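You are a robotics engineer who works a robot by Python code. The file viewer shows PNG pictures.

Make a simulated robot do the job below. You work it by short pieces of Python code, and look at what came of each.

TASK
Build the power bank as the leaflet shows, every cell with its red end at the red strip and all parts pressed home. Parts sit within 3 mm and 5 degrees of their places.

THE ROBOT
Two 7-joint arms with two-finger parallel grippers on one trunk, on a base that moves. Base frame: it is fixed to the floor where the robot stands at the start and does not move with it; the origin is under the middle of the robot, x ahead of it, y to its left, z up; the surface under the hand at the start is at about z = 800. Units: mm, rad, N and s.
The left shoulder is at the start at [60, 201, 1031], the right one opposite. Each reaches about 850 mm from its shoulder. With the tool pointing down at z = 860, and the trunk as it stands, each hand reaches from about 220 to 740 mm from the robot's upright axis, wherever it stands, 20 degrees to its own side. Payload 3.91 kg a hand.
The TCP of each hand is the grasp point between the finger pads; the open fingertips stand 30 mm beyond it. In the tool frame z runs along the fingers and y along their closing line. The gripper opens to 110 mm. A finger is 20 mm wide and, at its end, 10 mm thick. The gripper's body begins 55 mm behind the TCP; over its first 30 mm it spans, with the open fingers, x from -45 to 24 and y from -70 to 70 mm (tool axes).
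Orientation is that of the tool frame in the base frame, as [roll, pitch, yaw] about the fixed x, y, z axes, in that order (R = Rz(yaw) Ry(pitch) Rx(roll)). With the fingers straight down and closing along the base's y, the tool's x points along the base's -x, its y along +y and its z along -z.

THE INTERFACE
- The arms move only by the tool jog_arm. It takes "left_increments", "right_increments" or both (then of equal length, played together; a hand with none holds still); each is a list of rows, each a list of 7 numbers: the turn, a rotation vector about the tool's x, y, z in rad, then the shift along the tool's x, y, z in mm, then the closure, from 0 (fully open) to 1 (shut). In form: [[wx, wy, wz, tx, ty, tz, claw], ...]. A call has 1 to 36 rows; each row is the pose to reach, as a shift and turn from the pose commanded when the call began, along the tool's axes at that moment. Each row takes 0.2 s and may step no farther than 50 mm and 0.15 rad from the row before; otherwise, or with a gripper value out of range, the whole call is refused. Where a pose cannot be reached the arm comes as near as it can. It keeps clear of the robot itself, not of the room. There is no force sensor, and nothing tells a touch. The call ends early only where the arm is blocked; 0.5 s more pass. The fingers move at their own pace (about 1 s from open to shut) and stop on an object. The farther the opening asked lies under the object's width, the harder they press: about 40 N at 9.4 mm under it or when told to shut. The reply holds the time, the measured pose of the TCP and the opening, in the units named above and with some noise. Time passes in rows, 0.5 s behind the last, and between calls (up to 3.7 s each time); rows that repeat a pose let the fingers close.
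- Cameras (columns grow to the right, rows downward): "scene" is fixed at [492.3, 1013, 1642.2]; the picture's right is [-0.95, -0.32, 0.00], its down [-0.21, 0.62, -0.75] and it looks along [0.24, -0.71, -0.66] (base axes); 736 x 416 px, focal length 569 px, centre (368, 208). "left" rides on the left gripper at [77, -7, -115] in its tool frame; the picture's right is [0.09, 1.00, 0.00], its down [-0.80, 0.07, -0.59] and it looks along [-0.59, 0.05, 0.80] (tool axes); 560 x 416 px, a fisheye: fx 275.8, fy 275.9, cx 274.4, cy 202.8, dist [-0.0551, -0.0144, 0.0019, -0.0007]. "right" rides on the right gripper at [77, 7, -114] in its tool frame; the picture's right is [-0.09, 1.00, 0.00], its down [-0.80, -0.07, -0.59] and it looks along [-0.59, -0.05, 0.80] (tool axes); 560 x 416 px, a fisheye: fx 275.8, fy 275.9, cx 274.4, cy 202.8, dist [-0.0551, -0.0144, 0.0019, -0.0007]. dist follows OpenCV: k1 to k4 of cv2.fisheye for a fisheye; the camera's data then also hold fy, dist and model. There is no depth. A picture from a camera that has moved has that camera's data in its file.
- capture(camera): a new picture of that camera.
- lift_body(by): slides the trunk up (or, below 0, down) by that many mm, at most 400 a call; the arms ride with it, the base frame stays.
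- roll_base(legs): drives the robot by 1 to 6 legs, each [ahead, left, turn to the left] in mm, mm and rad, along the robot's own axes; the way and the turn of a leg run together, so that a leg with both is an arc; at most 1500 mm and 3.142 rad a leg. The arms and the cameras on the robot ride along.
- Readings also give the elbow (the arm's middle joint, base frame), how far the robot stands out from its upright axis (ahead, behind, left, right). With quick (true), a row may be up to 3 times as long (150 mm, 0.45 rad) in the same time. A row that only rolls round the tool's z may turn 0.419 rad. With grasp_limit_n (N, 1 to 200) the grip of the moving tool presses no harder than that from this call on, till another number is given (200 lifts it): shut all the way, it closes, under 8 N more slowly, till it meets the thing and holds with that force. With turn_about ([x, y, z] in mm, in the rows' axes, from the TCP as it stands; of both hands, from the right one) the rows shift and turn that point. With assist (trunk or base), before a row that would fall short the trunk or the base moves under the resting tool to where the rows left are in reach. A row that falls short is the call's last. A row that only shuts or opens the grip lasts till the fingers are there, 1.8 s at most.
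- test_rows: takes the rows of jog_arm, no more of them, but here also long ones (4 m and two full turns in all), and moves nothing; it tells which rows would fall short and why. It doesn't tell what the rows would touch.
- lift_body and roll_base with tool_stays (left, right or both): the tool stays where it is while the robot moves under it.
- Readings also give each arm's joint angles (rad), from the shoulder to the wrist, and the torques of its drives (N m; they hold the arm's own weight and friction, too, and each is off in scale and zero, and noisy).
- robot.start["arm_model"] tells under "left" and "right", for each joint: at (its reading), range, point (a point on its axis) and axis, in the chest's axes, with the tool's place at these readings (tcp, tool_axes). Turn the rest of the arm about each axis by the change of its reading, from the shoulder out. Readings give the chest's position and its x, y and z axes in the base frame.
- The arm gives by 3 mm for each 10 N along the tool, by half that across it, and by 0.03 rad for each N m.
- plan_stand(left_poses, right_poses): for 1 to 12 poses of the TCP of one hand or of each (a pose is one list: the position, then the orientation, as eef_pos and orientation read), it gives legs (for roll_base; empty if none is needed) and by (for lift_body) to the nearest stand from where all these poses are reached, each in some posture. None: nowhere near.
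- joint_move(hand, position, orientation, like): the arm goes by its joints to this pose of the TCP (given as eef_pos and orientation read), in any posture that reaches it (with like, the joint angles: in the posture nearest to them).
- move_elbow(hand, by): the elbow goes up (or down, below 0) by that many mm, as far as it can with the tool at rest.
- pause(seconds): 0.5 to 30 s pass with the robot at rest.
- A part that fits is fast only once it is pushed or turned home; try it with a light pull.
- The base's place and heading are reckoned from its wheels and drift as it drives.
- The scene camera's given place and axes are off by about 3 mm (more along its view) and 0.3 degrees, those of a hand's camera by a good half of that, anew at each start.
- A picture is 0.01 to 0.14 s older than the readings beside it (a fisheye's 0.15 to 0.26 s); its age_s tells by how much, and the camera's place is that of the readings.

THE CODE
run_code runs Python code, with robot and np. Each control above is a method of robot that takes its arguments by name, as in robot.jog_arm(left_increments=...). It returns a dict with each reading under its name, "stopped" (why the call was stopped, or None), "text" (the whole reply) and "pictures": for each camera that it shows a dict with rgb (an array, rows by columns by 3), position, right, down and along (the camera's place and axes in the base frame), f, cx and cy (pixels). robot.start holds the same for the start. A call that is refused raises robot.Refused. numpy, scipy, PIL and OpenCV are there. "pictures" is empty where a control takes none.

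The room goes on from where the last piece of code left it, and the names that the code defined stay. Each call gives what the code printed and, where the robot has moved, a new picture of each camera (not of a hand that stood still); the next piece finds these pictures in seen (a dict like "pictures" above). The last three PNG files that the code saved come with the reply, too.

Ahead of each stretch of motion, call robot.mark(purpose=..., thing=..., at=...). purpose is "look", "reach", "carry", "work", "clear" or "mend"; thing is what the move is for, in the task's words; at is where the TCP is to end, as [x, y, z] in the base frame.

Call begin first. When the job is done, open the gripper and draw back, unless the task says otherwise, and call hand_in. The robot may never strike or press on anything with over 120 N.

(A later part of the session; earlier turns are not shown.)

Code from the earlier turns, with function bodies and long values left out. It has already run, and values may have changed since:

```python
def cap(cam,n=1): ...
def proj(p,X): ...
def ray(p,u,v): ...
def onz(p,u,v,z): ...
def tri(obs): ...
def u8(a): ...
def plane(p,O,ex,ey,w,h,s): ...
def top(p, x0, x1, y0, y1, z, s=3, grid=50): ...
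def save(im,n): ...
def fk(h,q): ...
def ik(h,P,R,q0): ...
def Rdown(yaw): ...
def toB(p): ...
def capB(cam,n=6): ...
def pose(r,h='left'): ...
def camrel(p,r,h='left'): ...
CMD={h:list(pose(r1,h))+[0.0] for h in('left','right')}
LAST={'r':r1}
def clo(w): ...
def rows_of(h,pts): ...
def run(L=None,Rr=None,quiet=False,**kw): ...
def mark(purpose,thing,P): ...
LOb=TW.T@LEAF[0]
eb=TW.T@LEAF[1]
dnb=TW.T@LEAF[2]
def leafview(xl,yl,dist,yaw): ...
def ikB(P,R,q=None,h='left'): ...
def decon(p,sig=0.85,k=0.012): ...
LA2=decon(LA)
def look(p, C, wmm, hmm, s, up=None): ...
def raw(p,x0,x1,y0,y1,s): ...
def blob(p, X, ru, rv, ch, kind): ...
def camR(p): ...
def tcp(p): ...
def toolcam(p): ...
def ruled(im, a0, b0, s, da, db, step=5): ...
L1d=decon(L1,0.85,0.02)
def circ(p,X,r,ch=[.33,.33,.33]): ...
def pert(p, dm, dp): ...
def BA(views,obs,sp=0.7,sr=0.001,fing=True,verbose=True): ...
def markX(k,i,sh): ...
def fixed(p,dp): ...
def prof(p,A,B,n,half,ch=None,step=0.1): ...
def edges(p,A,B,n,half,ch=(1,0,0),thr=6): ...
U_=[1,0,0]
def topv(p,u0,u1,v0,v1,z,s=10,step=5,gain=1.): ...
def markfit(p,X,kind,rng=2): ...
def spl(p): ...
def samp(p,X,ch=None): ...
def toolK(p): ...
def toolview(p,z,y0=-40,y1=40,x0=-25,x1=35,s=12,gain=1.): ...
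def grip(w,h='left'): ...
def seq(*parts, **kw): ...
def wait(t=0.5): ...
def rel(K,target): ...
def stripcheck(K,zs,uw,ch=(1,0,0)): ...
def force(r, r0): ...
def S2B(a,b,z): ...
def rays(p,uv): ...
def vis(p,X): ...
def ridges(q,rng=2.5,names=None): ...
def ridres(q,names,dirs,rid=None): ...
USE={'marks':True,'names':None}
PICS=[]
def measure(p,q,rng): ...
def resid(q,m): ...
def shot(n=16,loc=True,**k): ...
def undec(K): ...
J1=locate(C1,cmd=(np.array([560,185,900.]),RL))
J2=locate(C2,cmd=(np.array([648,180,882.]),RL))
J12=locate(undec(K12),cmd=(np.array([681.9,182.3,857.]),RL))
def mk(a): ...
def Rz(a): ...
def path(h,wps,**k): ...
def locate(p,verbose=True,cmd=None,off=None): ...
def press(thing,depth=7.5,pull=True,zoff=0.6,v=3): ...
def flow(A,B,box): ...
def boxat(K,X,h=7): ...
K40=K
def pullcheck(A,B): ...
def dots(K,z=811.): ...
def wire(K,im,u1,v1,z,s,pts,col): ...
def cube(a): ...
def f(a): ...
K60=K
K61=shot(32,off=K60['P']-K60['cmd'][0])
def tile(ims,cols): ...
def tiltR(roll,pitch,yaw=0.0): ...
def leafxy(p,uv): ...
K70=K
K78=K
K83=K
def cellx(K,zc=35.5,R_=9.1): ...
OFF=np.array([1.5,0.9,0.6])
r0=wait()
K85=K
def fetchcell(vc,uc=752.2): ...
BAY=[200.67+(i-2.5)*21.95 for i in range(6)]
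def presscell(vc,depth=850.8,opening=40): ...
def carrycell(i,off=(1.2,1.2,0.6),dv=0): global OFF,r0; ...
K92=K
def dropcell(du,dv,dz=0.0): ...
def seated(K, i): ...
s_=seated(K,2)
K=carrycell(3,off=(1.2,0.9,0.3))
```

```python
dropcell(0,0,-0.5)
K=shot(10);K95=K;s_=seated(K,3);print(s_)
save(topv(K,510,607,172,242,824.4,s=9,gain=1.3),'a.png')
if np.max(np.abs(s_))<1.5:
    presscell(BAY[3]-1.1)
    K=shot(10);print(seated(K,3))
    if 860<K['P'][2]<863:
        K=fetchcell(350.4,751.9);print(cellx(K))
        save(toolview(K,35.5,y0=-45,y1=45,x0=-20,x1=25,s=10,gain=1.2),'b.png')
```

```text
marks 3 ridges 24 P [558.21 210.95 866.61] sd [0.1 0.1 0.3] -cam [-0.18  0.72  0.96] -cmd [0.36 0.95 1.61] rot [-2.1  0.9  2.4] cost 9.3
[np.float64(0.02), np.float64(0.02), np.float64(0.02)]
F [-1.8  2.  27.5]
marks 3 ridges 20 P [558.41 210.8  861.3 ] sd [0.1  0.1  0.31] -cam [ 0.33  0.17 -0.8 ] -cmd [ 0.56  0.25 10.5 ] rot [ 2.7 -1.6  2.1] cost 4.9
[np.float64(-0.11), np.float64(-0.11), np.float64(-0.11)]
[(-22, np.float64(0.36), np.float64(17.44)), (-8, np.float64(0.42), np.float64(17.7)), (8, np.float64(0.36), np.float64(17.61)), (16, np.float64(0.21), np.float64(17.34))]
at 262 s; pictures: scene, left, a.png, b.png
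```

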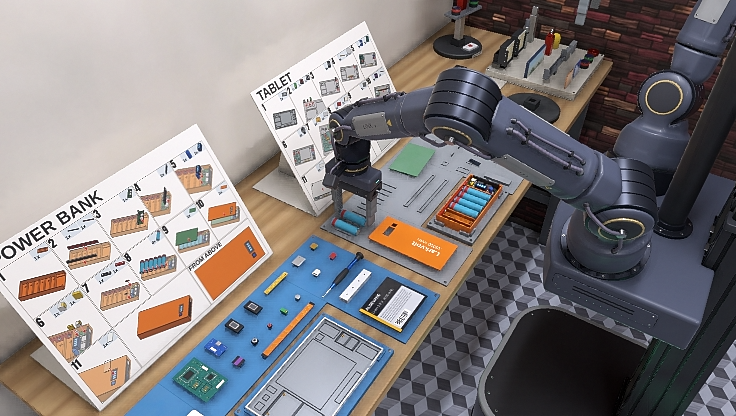

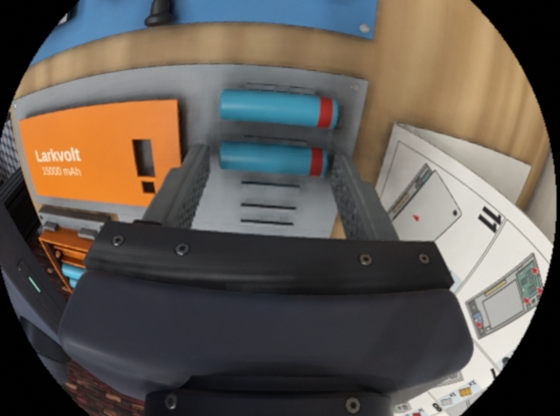

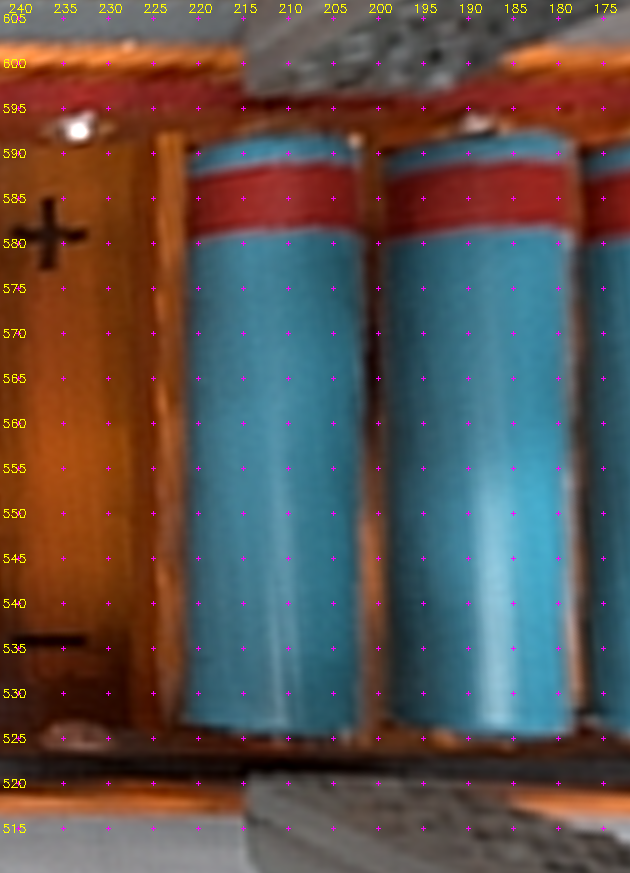

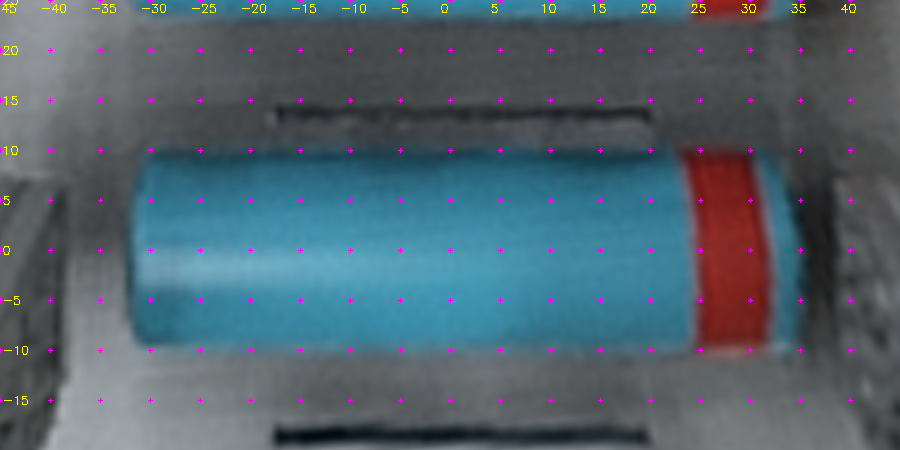

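```python
K=carrycell(4,off=(0.8,0.8,0.7));K96=K
save(topv(K,510,607,200,275,830.3,s=9,gain=1.3),'a.png')
```

```text
opening 64.0
xc 0.59
t 266.7 meas [556.6 233.1 867. ] open 64.0 tq [-2.94, -8.85, 2.6, -4.53, 0.1, 0.32, 0.07]
marks 0 ridges 10 P [558.58 233.24 865.87] sd [0.16 0.18 0.48] -cam [ 0.88  0.61 -0.54] -cmd [0.33 1.04 0.77] rot [0.6 6.4 0.9] cost 0.4
[(-22, np.float64(0.51), np.float64(17.53)), (-8, np.float64(0.42), np.float64(17.88)), (8, np.float64(0.42), np.float64(17.7)), (16, np.float64(0.21), np.float64(17.34))] cell v 233.8314399209781 bay 233.59499999999997
at 267 s; pictures: scene, left, a.png
```

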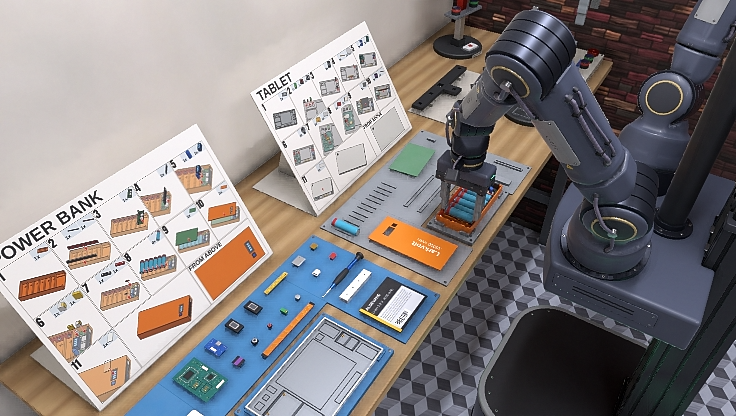

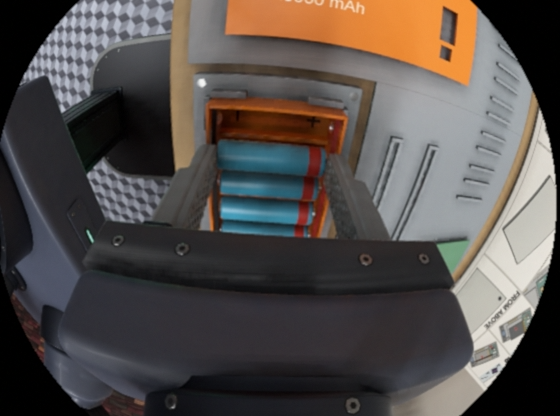

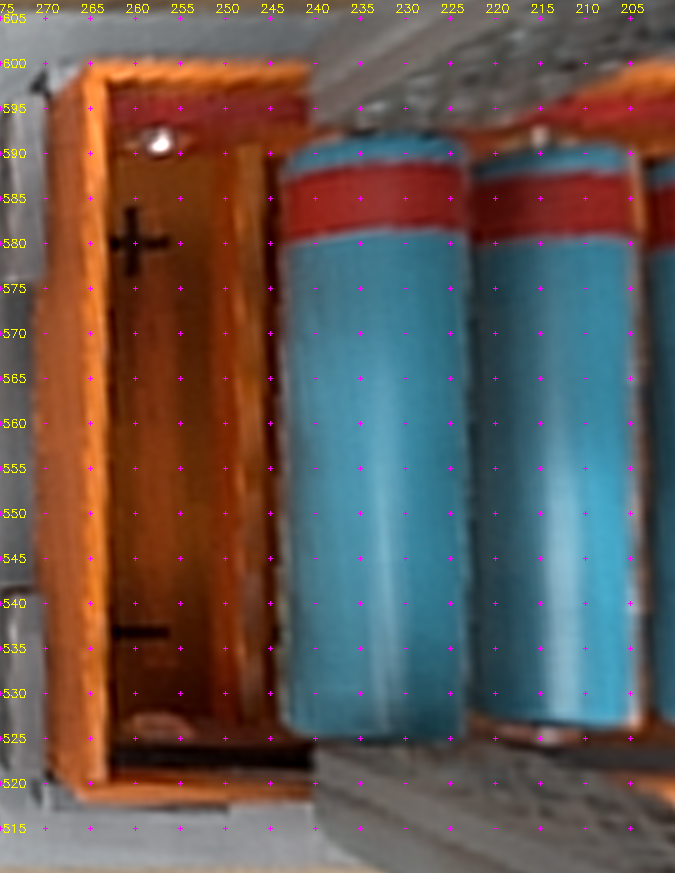

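```python
dropcell(0.4,0,0)
K=shot(10);K97=K;s_=seated(K,4);print(s_)
save(topv(K,510,607,200,275,824.4,s=9,gain=1.3),'a.png')
if np.max(np.abs(s_))<1.5:
    presscell(BAY[4]-1.0)
    K=shot(10);print(seated(K,4))
    if 860<K['P'][2]<863:
        K=fetchcell(384.4,752.3);print(cellx(K));K98=K
        save(toolview(K,35.5,y0=-45,y1=45,x0=-20,x1=25,s=10,gain=1.2),'b.png')
```

```text
marks 0 ridges 15 P [559.75 232.93 865.28] sd [0.14 0.18 0.45] -cam [ 1.38 -0.25 -1.14] -cmd [1.1  0.73 0.18] rot [0.5 6.4 3. ] cost 4.1
[np.float64(-0.6), np.float64(-0.49), np.float64(-0.29)]
F [-2.7  2.8 26.9]
marks 1 ridges 8 P [559.42 232.93 861.36] sd [0.17 0.19 0.49] -cam [0.76 0.56 0.26] -cmd [ 0.77  0.33 10.56] rot [-1.2  0.7  1.5] cost 7.9
[np.float64(-0.23), np.float64(-0.23), np.float64(-0.34)]
[(-22, np.float64(-0.93), np.float64(17.55)), (-8, np.float64(-0.93), np.float64(17.73)), (8, np.float64(-0.97), np.float64(17.81)), (16, np.float64(-1.07), np.float64(17.81))]
at 273 s; pictures: scene, left, a.png, b.png
```

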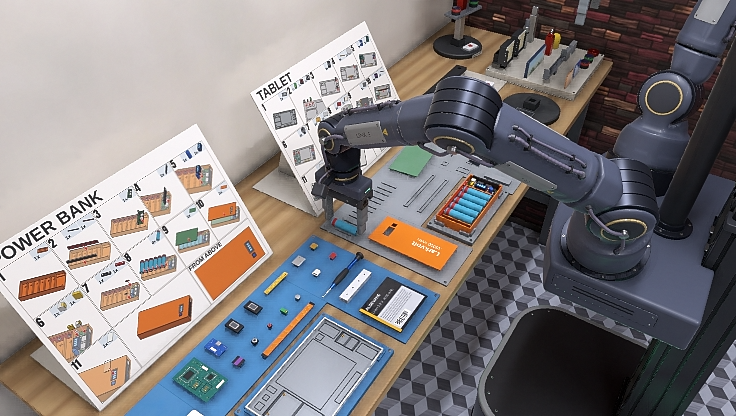

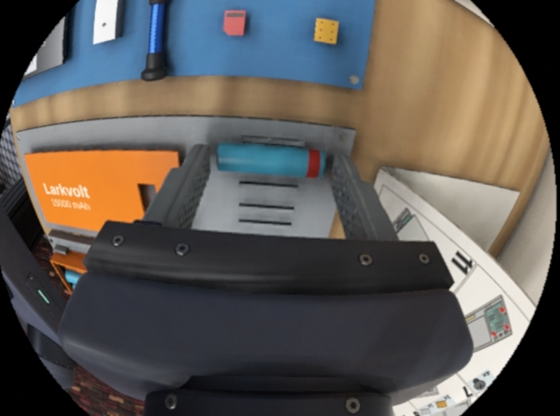

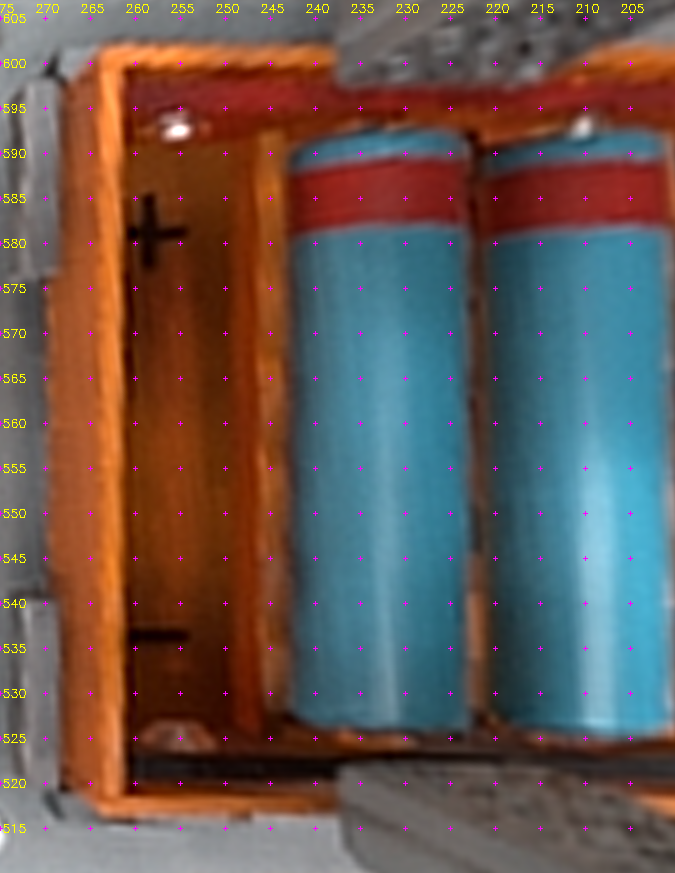

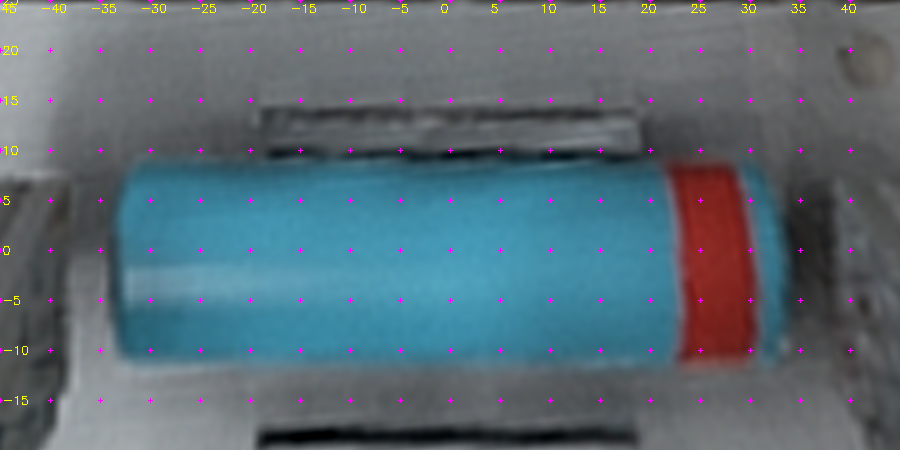

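```python
K=carrycell(5,off=(0.7,0.8,0.6),dv=-1.1);K99=K
save(topv(K,510,607,215,290,830.3,s=9,gain=1.3),'a.png')
```

```text
opening 63.9
xc -0.13500000000000004
t 276.9 meas [556.4 253.2 865.8] open 63.9 tq [-2.81, -8.97, 2.65, -4.93, 0.04, 0.2, 0.05]
marks 0 ridges 8 P [559.14 253.16 865.76] sd [0.21 0.29 0.6 ] -cam [ 0.79 -0.8  -0.2 ] -cmd [ 0.79 -0.62  0.56] rot [-1.4  6.6  1.5] cost 1.2
[(-22, np.float64(-0.2), np.float64(17.14)), (-8, np.float64(-0.34), np.float64(17.22)), (8, np.float64(-0.49), np.float64(17.48)), (16, np.float64(-0.49), np.float64(17.31))] cell v 253.02439602157403 bay 255.545
at 277 s; pictures: scene, left, a.png
```

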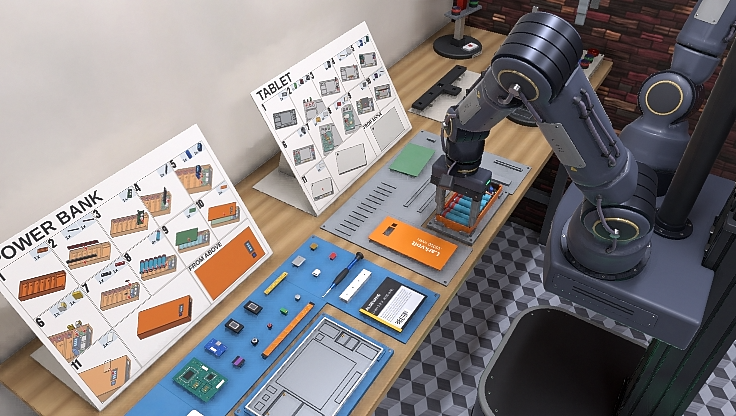

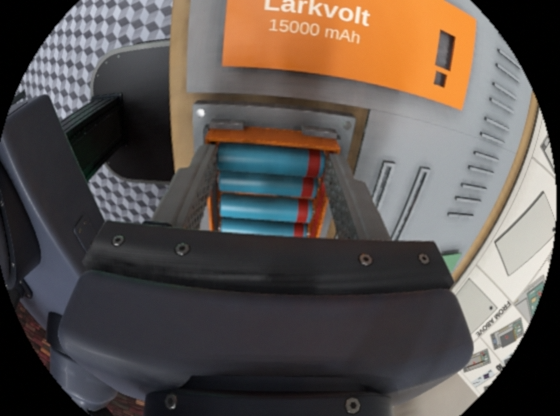

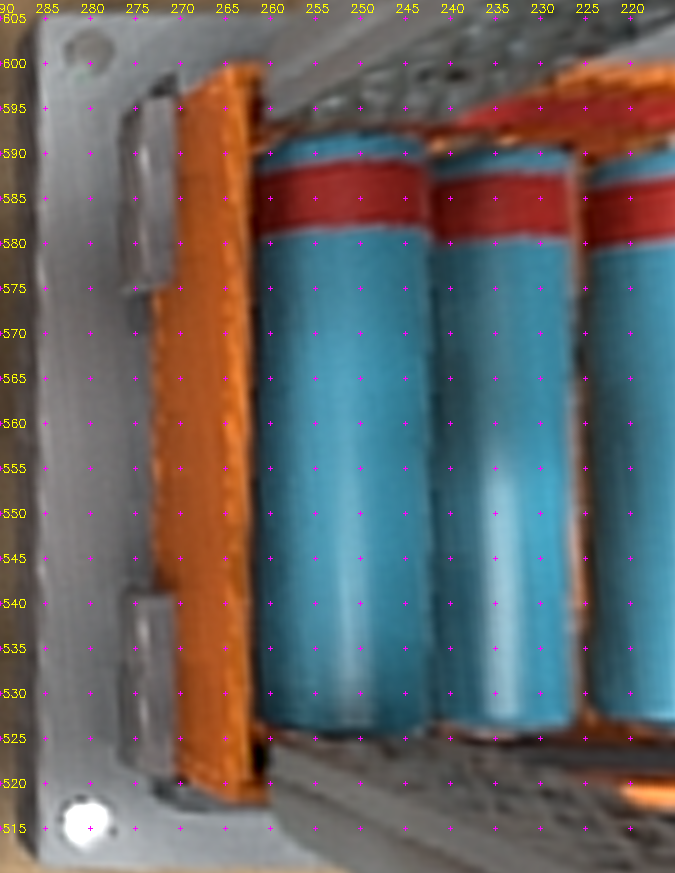

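```python
dropcell(0,2.1,0)
K=shot(10);K100=K
save(topv(K,510,607,215,290,824.4,s=9,gain=1.3),'a.png')
```

```text
marks 1 ridges 8 P [558.9  255.17 866.55] sd [0.25 0.33 0.66] -cam [ 1.12  0.06 -1.57] -cmd [ 0.55 -0.71  1.35] rot [-0.9  6.3  1.3] cost 9.3
at 278 s; pictures: scene, left, a.png
```

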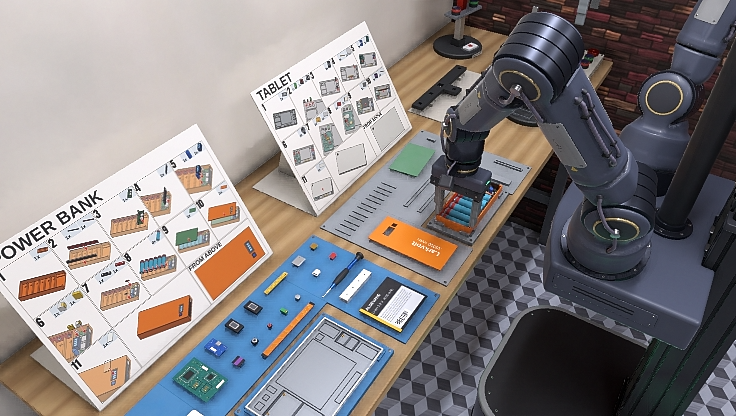

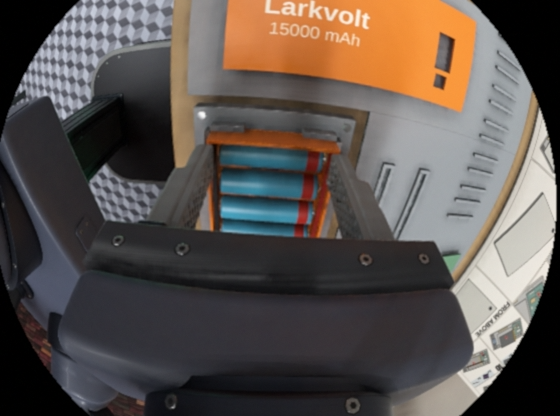

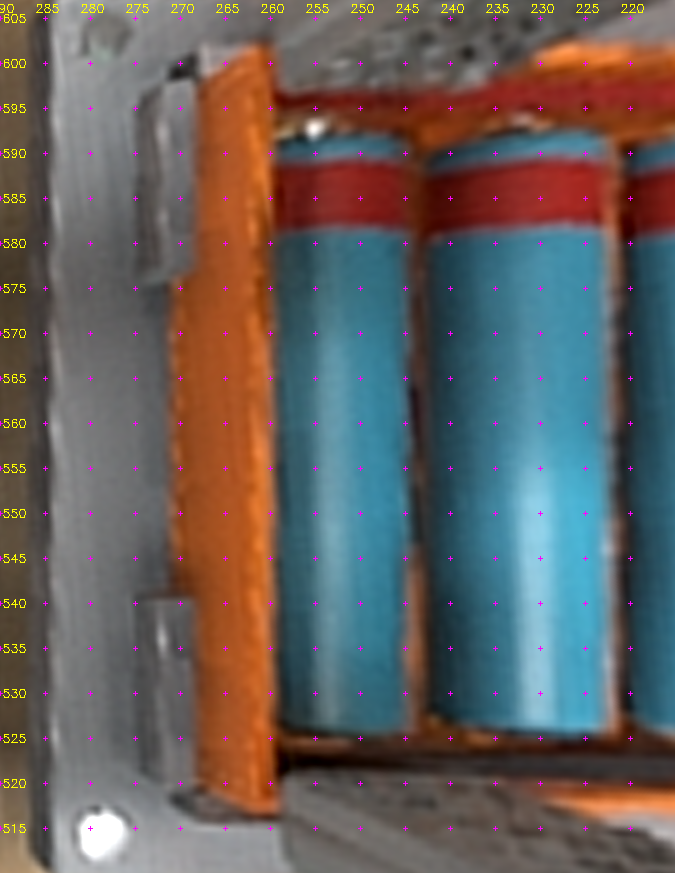

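```python
presscell(CMD['left'][0][1]-2.6)
K=shot(10);K101=K
save(topv(K,510,607,215,290,824.4,s=7,gain=1.3),'a.png')
ims=[]
for n_,p_ in (('J12',J12),('K2',J2),('K1',J1),('L1',L1d),('K85',K85),('p55',[k for k in PICS if abs(k['P'][0]-583.54)<.05 and abs(k['P'][1]-116.5)<.1][0])):
    print(n_,np.round(p_['position']))
    ims.append(topv(p_,705,805,15,165,812,s=4,step=10,gain=1.1))
save(tile(ims,2),'b.png')
```

```text
F [-2.1  4.8 28.1]
marks 2 ridges 6 P [558.47 253.65 863.78] sd [0.35 0.54 1.19] -cam [ 0.15 -0.07  3.43] -cmd [ 0.12  0.37 12.98] rot [6.9 0.  0.8] cost 23.5
J12 [679. 260. 971.]
K2 [644. 257. 997.]
K1 [ 556.  263. 1016.]
L1 [ 559.  187. 1217.]
K85 [554. 222. 994.]
p55 [578. 193. 983.]
at 280 s; pictures: scene, left, a.png, b.png
```

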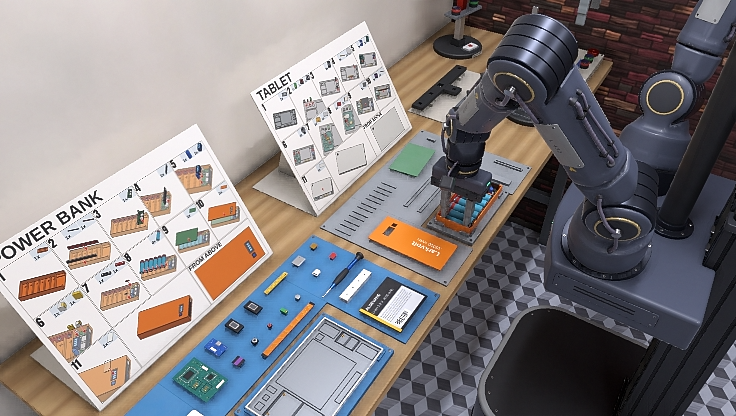

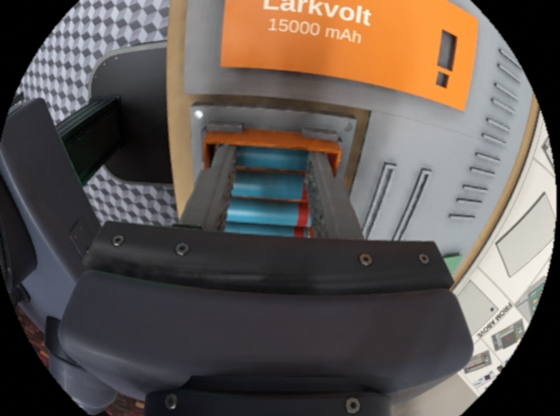

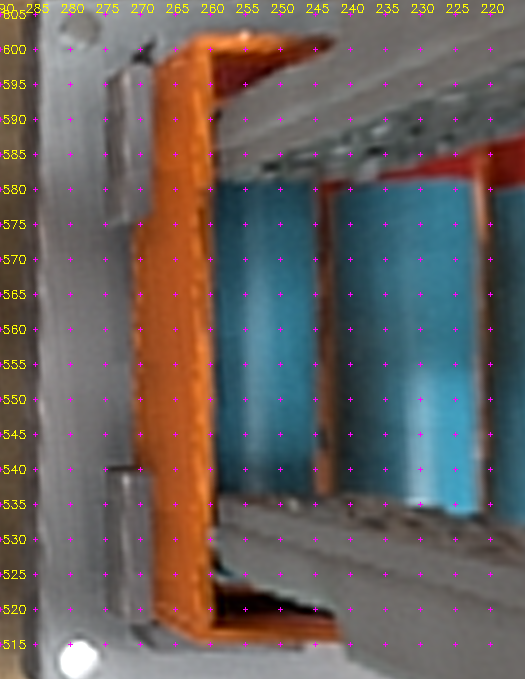

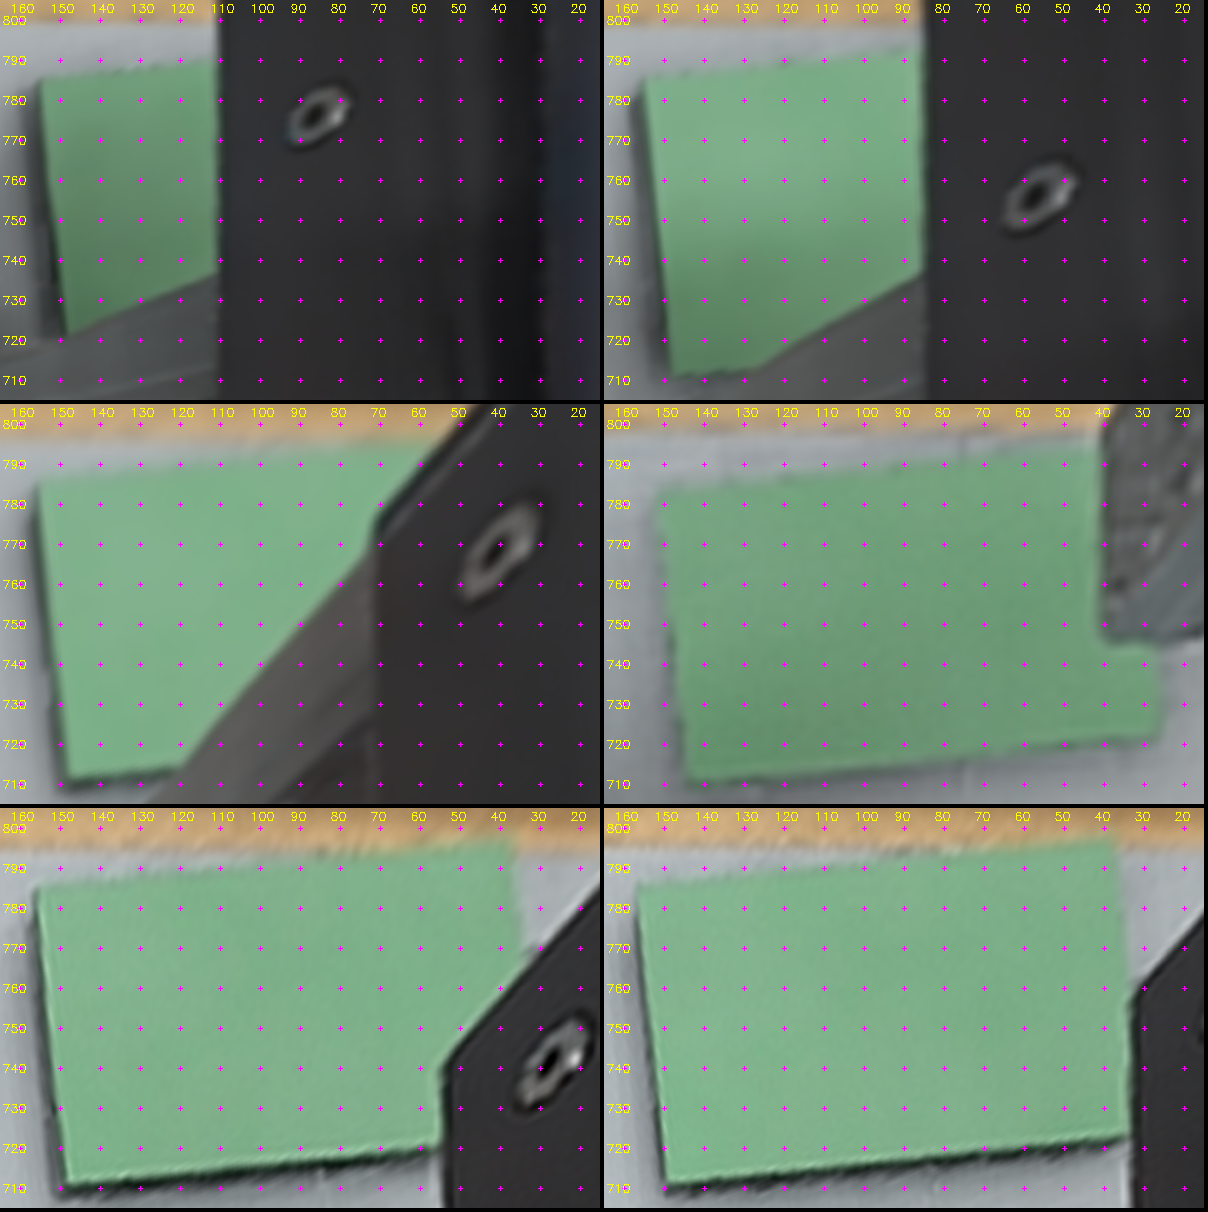

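```python
USE['marks']=False;USE['names']=['near','far','end']
print(pose(LAST['r'])[0])
K=shot(16);K101=K
print(K['m'][1])
save(topv(K,510,607,215,290,835.5,s=9,gain=1.3),'a.png')
print(edges(K,[518.7-8,258,835.5],[518.7-8,262,835.5],U_,12) if False else '')
for k_ in (K99,K100,K101):
    print(edges(k_,[520,260,835.5],[520,263,835.5],U_,6),edges(k_,[597,260,835.5],[597,263,835.5],U_,6))
```

```text
[557.54322599 252.90957109 862.2       ]
marks 0 ridges 5 P [559.36 252.35 860.9 ] sd [0.4  0.49 1.07] -cam [ 1.04 -1.37  0.55] -cmd [ 1.01 -0.93 10.1 ] rot [ 7.1 -0.1  0.4] cost 1.9
['far', 'end', 'end', 'end', 'end']

[(515.7, -9), (518.2, -14), (519.1, 8), (520.3, -15), (521.9, 9), (522.8, -15), (525.0, -16)] [(591.6, -13), (592.7, 23), (593.8, -7), (594.8, 9), (596.9, 11), (598.3, -10), (602.6, 7)]
[(516.8, -9), (519.1, 12), (521.5, -16), (523.9, -47), (525.5, 45)] [(592.6, -15), (593.7, 27), (594.6, -13), (598.6, 7), (599.8, 7)]
[(515.1, -7), (516.4, -6), (518.2, -28), (519.1, 16), (520.4, 25), (521.3, -85), (523.1, -38)] [(591.6, -15), (592.7, 11), (594.5, 13), (596.4, 85), (598.7, -88), (600.1, 8), (602.6, 10)]
at 280 s; pictures: a.png
```

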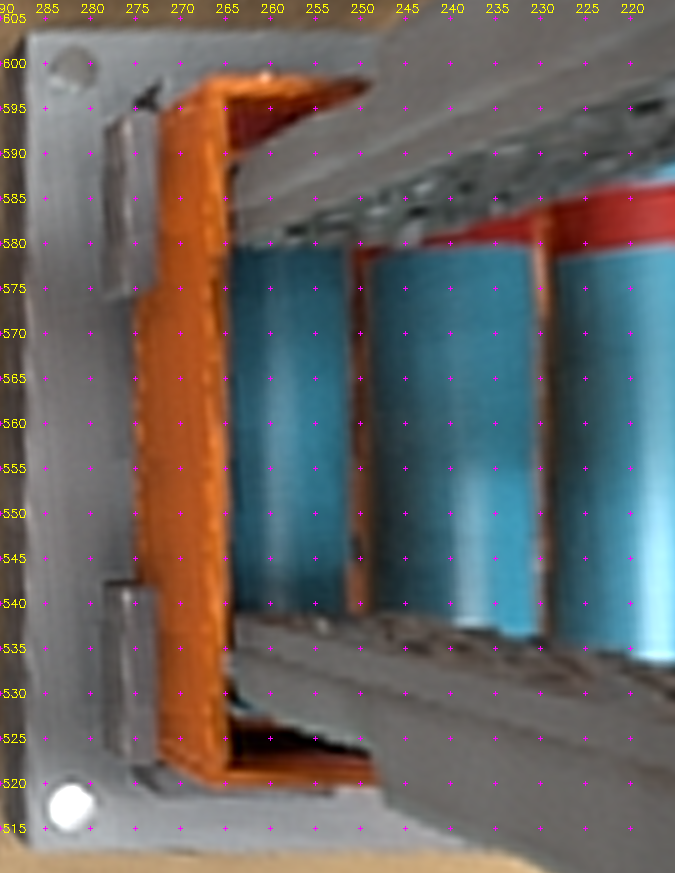

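```python
def screws(K,z=812.):
    out=[]
    for X in ([510,275,z],[606,275,z]):
        out.append(X)
    return out
sel=[k for k in PICS[-24:] if k['P'][1]>185 and k['P'][0]<600]
ims=[]
for k_ in sel:
    ims.append(topv(k_,502,615,262,288,812,s=6,step=10,gain=1.2));print(np.round(k_['P'],1))
save(tile(ims,len(ims)//2+1),'a.png')
```

```text
[558.9 188.6 864.9]
[559.2 189.1 865.4]
[558.3 189.4 861.5]
[558.7 210.8 866.9]
[558.2 211.  866.6]
[558.4 210.8 861.3]
[558.6 233.2 865.9]
[559.7 232.9 865.3]
[559.4 232.9 861.4]
[559.1 253.2 865.8]
[558.9 255.2 866.5]
[558.5 253.6 863.8]
[559.4 252.3 860.9]
at 280 s; pictures: a.png
```

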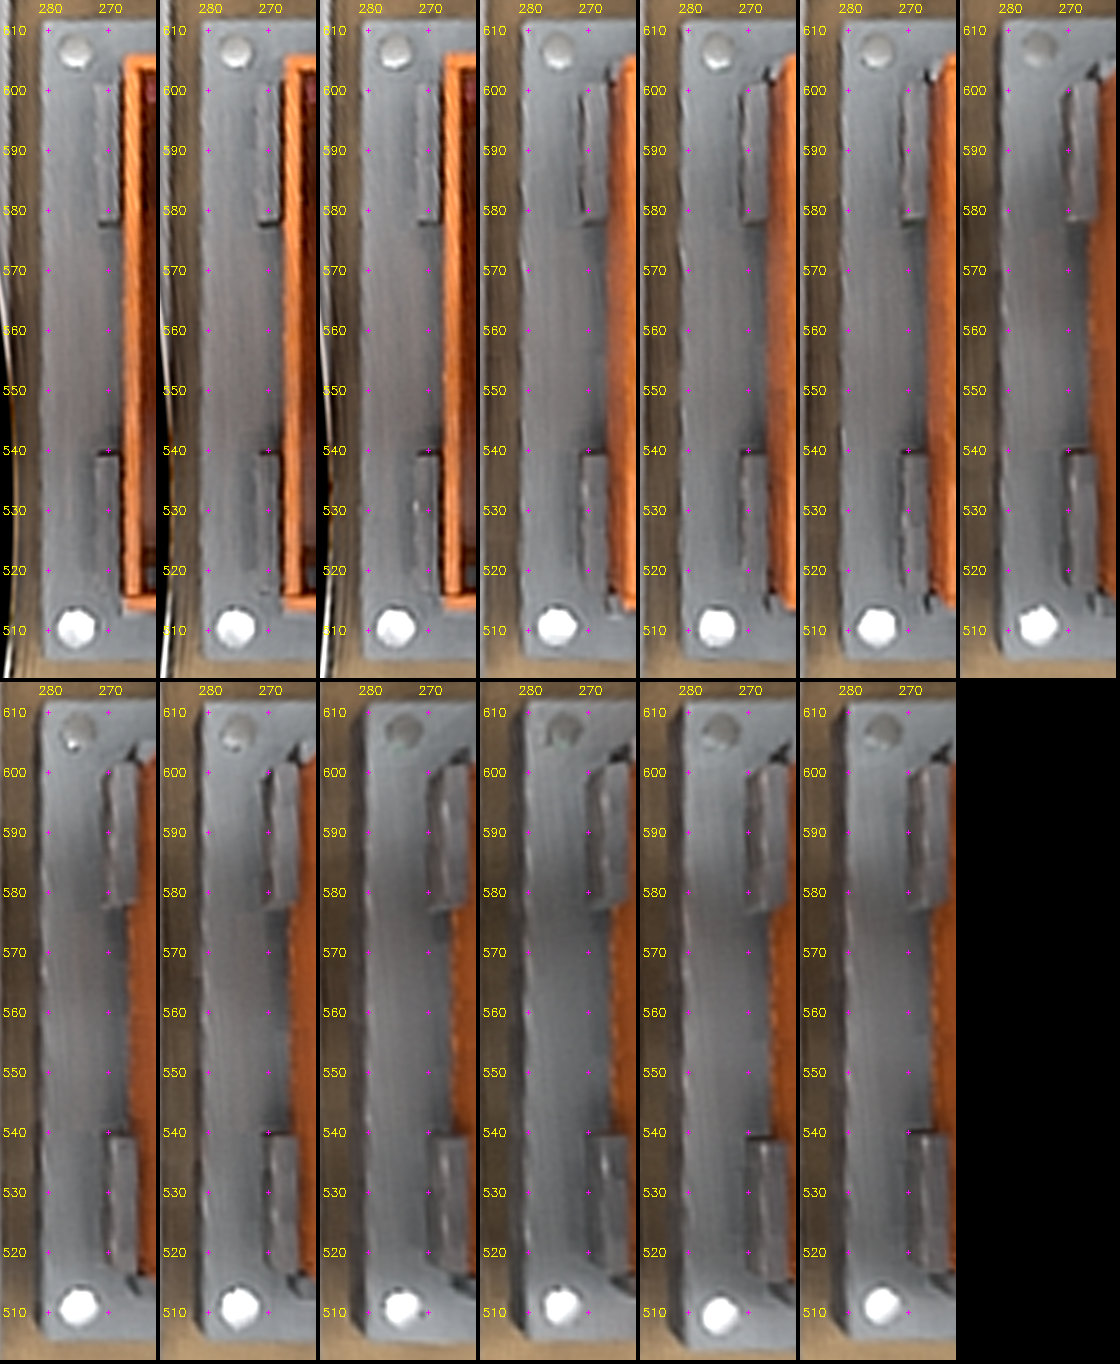

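```python
views_=[('J12',J12),('J2',J2),('K85',K85),('K83',K83),('K60',K60),('K61',K61),('K70',K70),('K78',K78),('K92',K92),('K40',K40)]
ims=[]
for n_,p_ in views_:
    print(n_,np.round(p_['position']))
    ims.append(topv(p_,698,728,132,164,811,s=9,step=5,gain=1.1))
save(tile(ims,5),'a.png')
cs=np.array([leafxy(LA2,uv) for uv in [(765/3,25/3),(400/3,55/3),(385/3,360/3),(740/3,365/3)]]);print(cs)
x0,y0=cs.min(0)-3;x1,y1=cs.max(0)+3
save(plane(LA2,LOb+x0*eb+y0*dnb,eb,dnb,x1-x0,y1-y0,12),'b.png')
```

```text
J12 [679. 260. 971.]
J2 [644. 257. 997.]
K85 [554. 222. 994.]
K83 [745. 292. 977.]
K60 [648. 157. 972.]
K61 [650. 157. 960.]
K70 [602. -29. 971.]
K78 [597.  10. 958.]
K92 [554. 266. 979.]
K40 [685. -23. 982.]
[[253.46780816 118.93773018]
 [253.30622405 207.41723374]
 [333.33623982 207.23760988]
 [333.79643614 117.82279345]]
at 280 s; pictures: a.png, b.png
```

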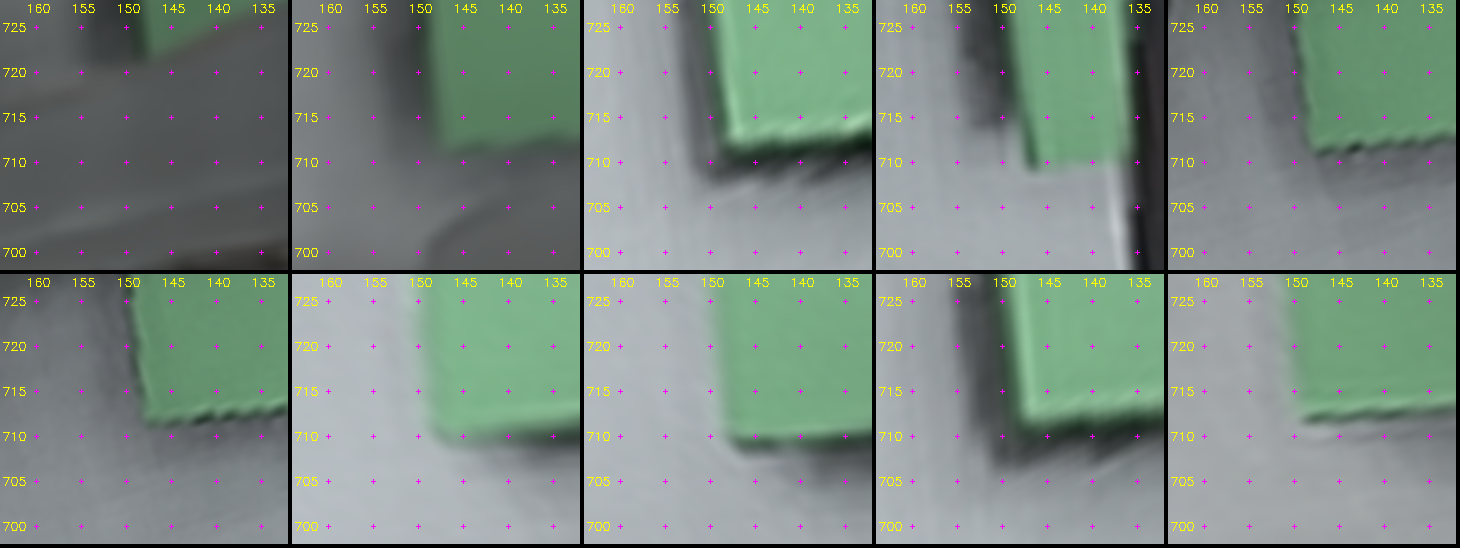

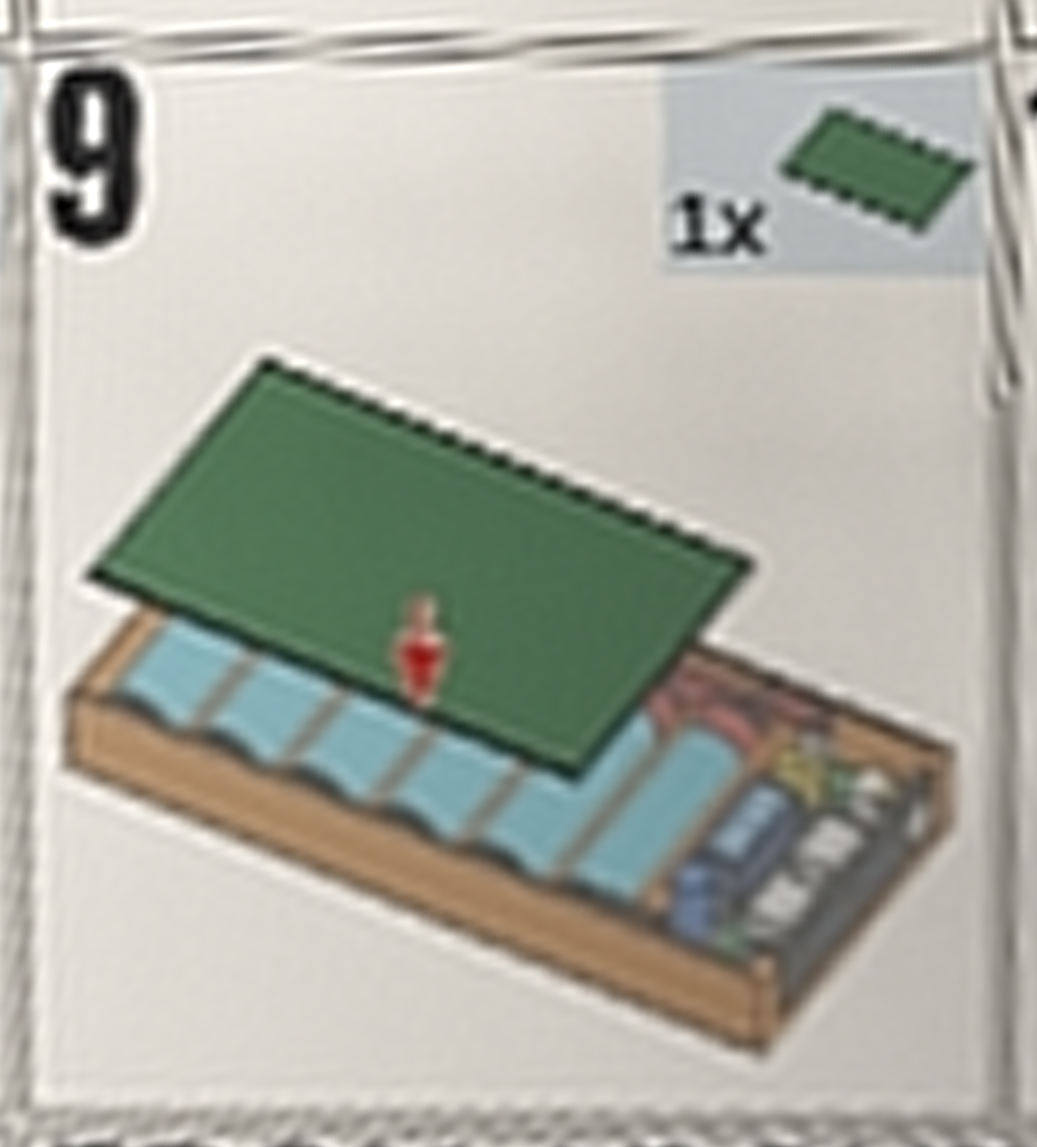

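```python
A=CMD['left'][0].copy()
RS=Rdown(-np.pi/2+0.094)
print(np.round(RS[:,0],3))
B=np.array([753.4,92.6,853.0])
mark('reach','green sheet',B-[0,0,13.5])
run(path('left',[dict(P=[A[0],A[1],875],v=16),dict(P=[590,230,884],c=clo(84)),dict(P=[742,102,875],R=RS),dict(P=B+[0,0,8],v=25),dict(P=B,v=10)]))
r0=wait()
K=shot(16,loc=False);K102=K;print(K['P'])
save(toolview(K,41.3,y0=-50,y1=50,x0=-25,x1=75,s=10,gain=1.2),'a.png')
```

```text
[-0.094  0.996  0.   ]
t 283.0 rows 10 cmd [753.4  92.6 853. ] meas [752.2  90.8 855.4] rot err [ 0.0047  0.003  -0.0038] open 83.7 tq [-5.43, -15.85, 3.85, -5.86, 0.04, 0.12, 0.04]
t 283.5 meas [752.3  90.8 855.5] open 83.7 tq [-5.79, -15.52, 3.83, -6.24, 0.03, 0.2, 0.07]
[753.97543754  92.08595019 853.50499937]
at 284 s; pictures: scene, left, a.png
```

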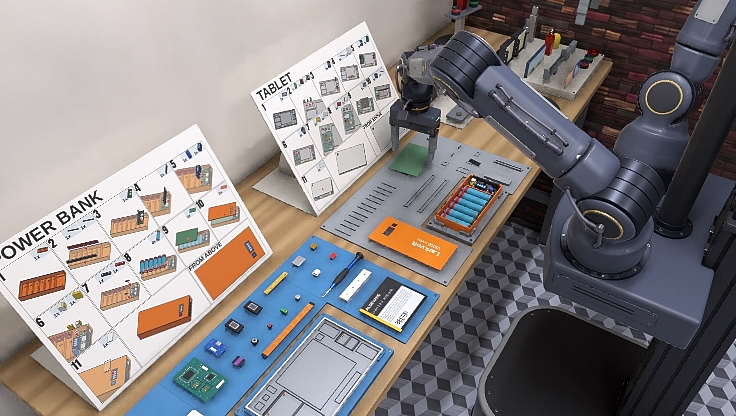

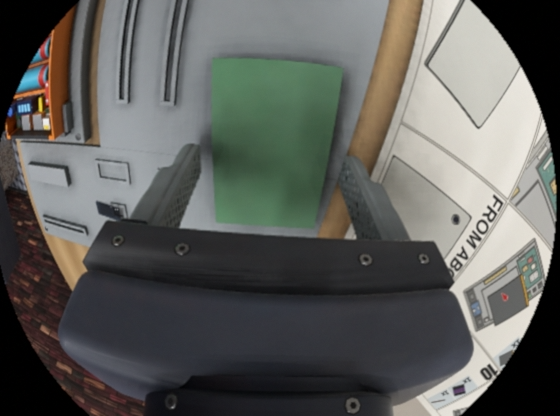

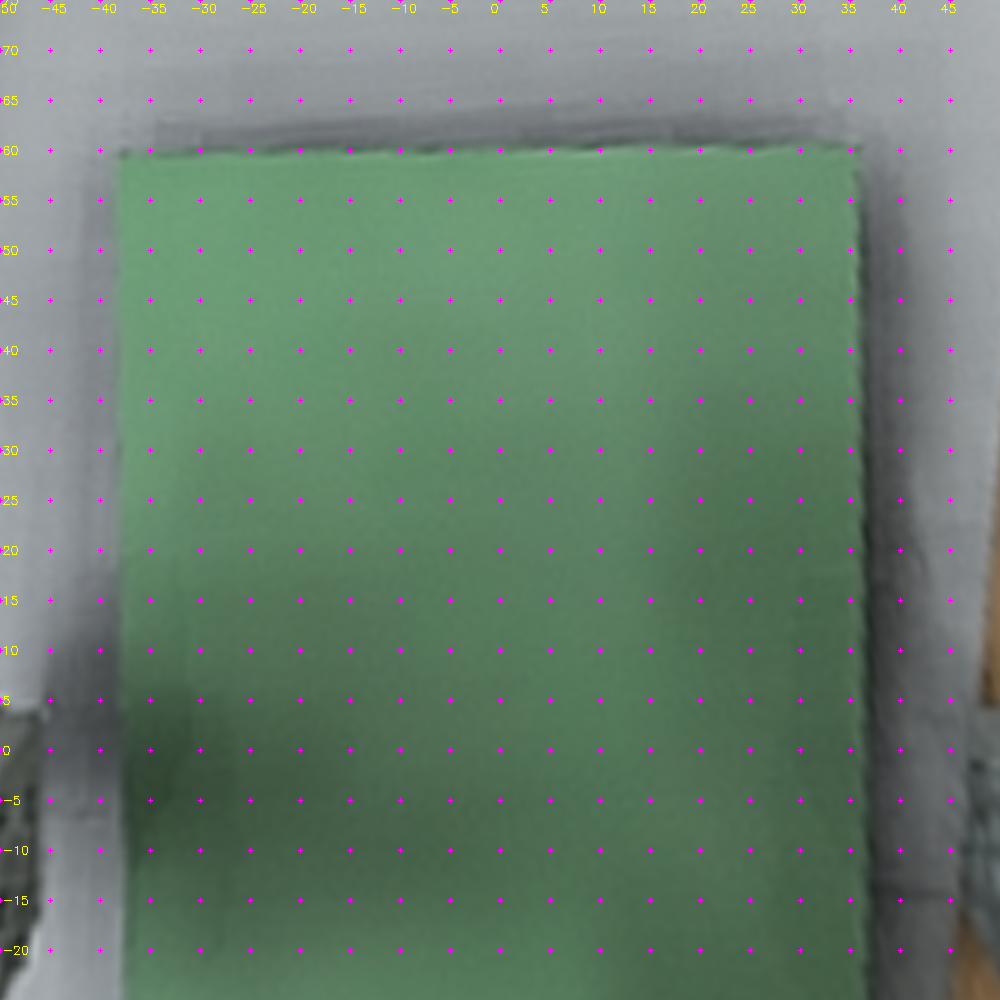

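```python
def edge1(T,A,B,n,half,ch,sign):
    sx,I=prof(T,np.array(A,float),np.array(B,float),np.array(n,float),half,ch)
    I=np.asarray(I,float).reshape(len(sx),-1)[:,0];g=np.gradient(I,sx)*sign;i=int(np.argmax(g))
    w=np.clip(g-0.5*g[i],0,None)*(np.abs(sx-sx[i])<1.5)
    return float((np.array(A)+np.array(B))/2@np.array(n,float)+(w*sx).sum()/w.sum()),float(g[i])
def rectfit(T,z,hw,hl,ch,xs=(-45,-30,20,35,50),ys=(-25,-10,10,25),xc=0,yc=0,half=4):
    L=[edge1(T,[x-5,yc-hw,z],[x+5,yc-hw,z],[0,1,0],half,ch,1)[0] for x in xs]
    Rr=[edge1(T,[x-5,yc+hw,z],[x+5,yc+hw,z],[0,1,0],half,ch,-1)[0] for x in xs]
    N=[edge1(T,[xc+hl,y-5,z],[xc+hl,y+5,z],[1,0,0],half,ch,-1)[0] for y in ys]
    F=[edge1(T,[xc-hl,y-5,z],[xc-hl,y+5,z],[1,0,0],half,ch,1)[0] for y in ys]
    print('L',np.round(L,2),'R',np.round(Rr,2),'\nN',np.round(N,2),'F',np.round(F,2))
    return np.array(L),np.array(Rr),np.array(N),np.array(F)
GR=(-0.5,1,-0.5)
e=rectfit(toolK(K102),41.3,37,60,GR)
```

```text
L [-37.34 -37.35 -38.01 -38.16 -38.28] R [36.9  36.77 36.31 36.07 35.94] 
N [59.88 60.06 60.36 60.54] F [-59.48 -59.52 -59.14 -59.18]
at 284 s; pictures: none, as the robot has not moved
```

```python
A=CMD['left'][0].copy()
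RS=Rdown(-np.pi/2+0.094+0.0105)
B=A+RS@np.array([0.45,-0.65,0]);B[2]=839.0
pts=path('left',[dict(P=B,R=RS,c=clo(79),v=7)])
pts+=[(B,RS,1.0)]*2
run(pts,grasp_limit_n=15)
K=shot(12,loc=False);K103=K;print(K['P'])
e=rectfit(toolK(K),27.6,37,60,GR,xs=(-35,-25,20,35,50),ys=(-20,-8,8,20))
save(toolview(K,27.6,y0=-50,y1=50,x0=-25,x1=75,s=8,gain=1.2),'a.png')
```

```text
t 286.6 rows 6 cmd [752.7  93.  839. ] meas [752.3  93.5 840.6] rot err [ 0.0038  0.002  -0.0013] open 73.8 tq [-4.79, -14.63, 3.44, -6.03, -0.04, 0.28, 0.05]
[753.48070022  94.68520996 840.70475659]
L [-37.22 -37.23 -37.29 -37.33 -37.29] R [37.39 37.41 37.37 37.4  37.38] 
N [58.36 58.37 58.43 58.47] F [-56.41 -56.34 -56.34 -56.36]
at 287 s; pictures: scene, left, a.png
```

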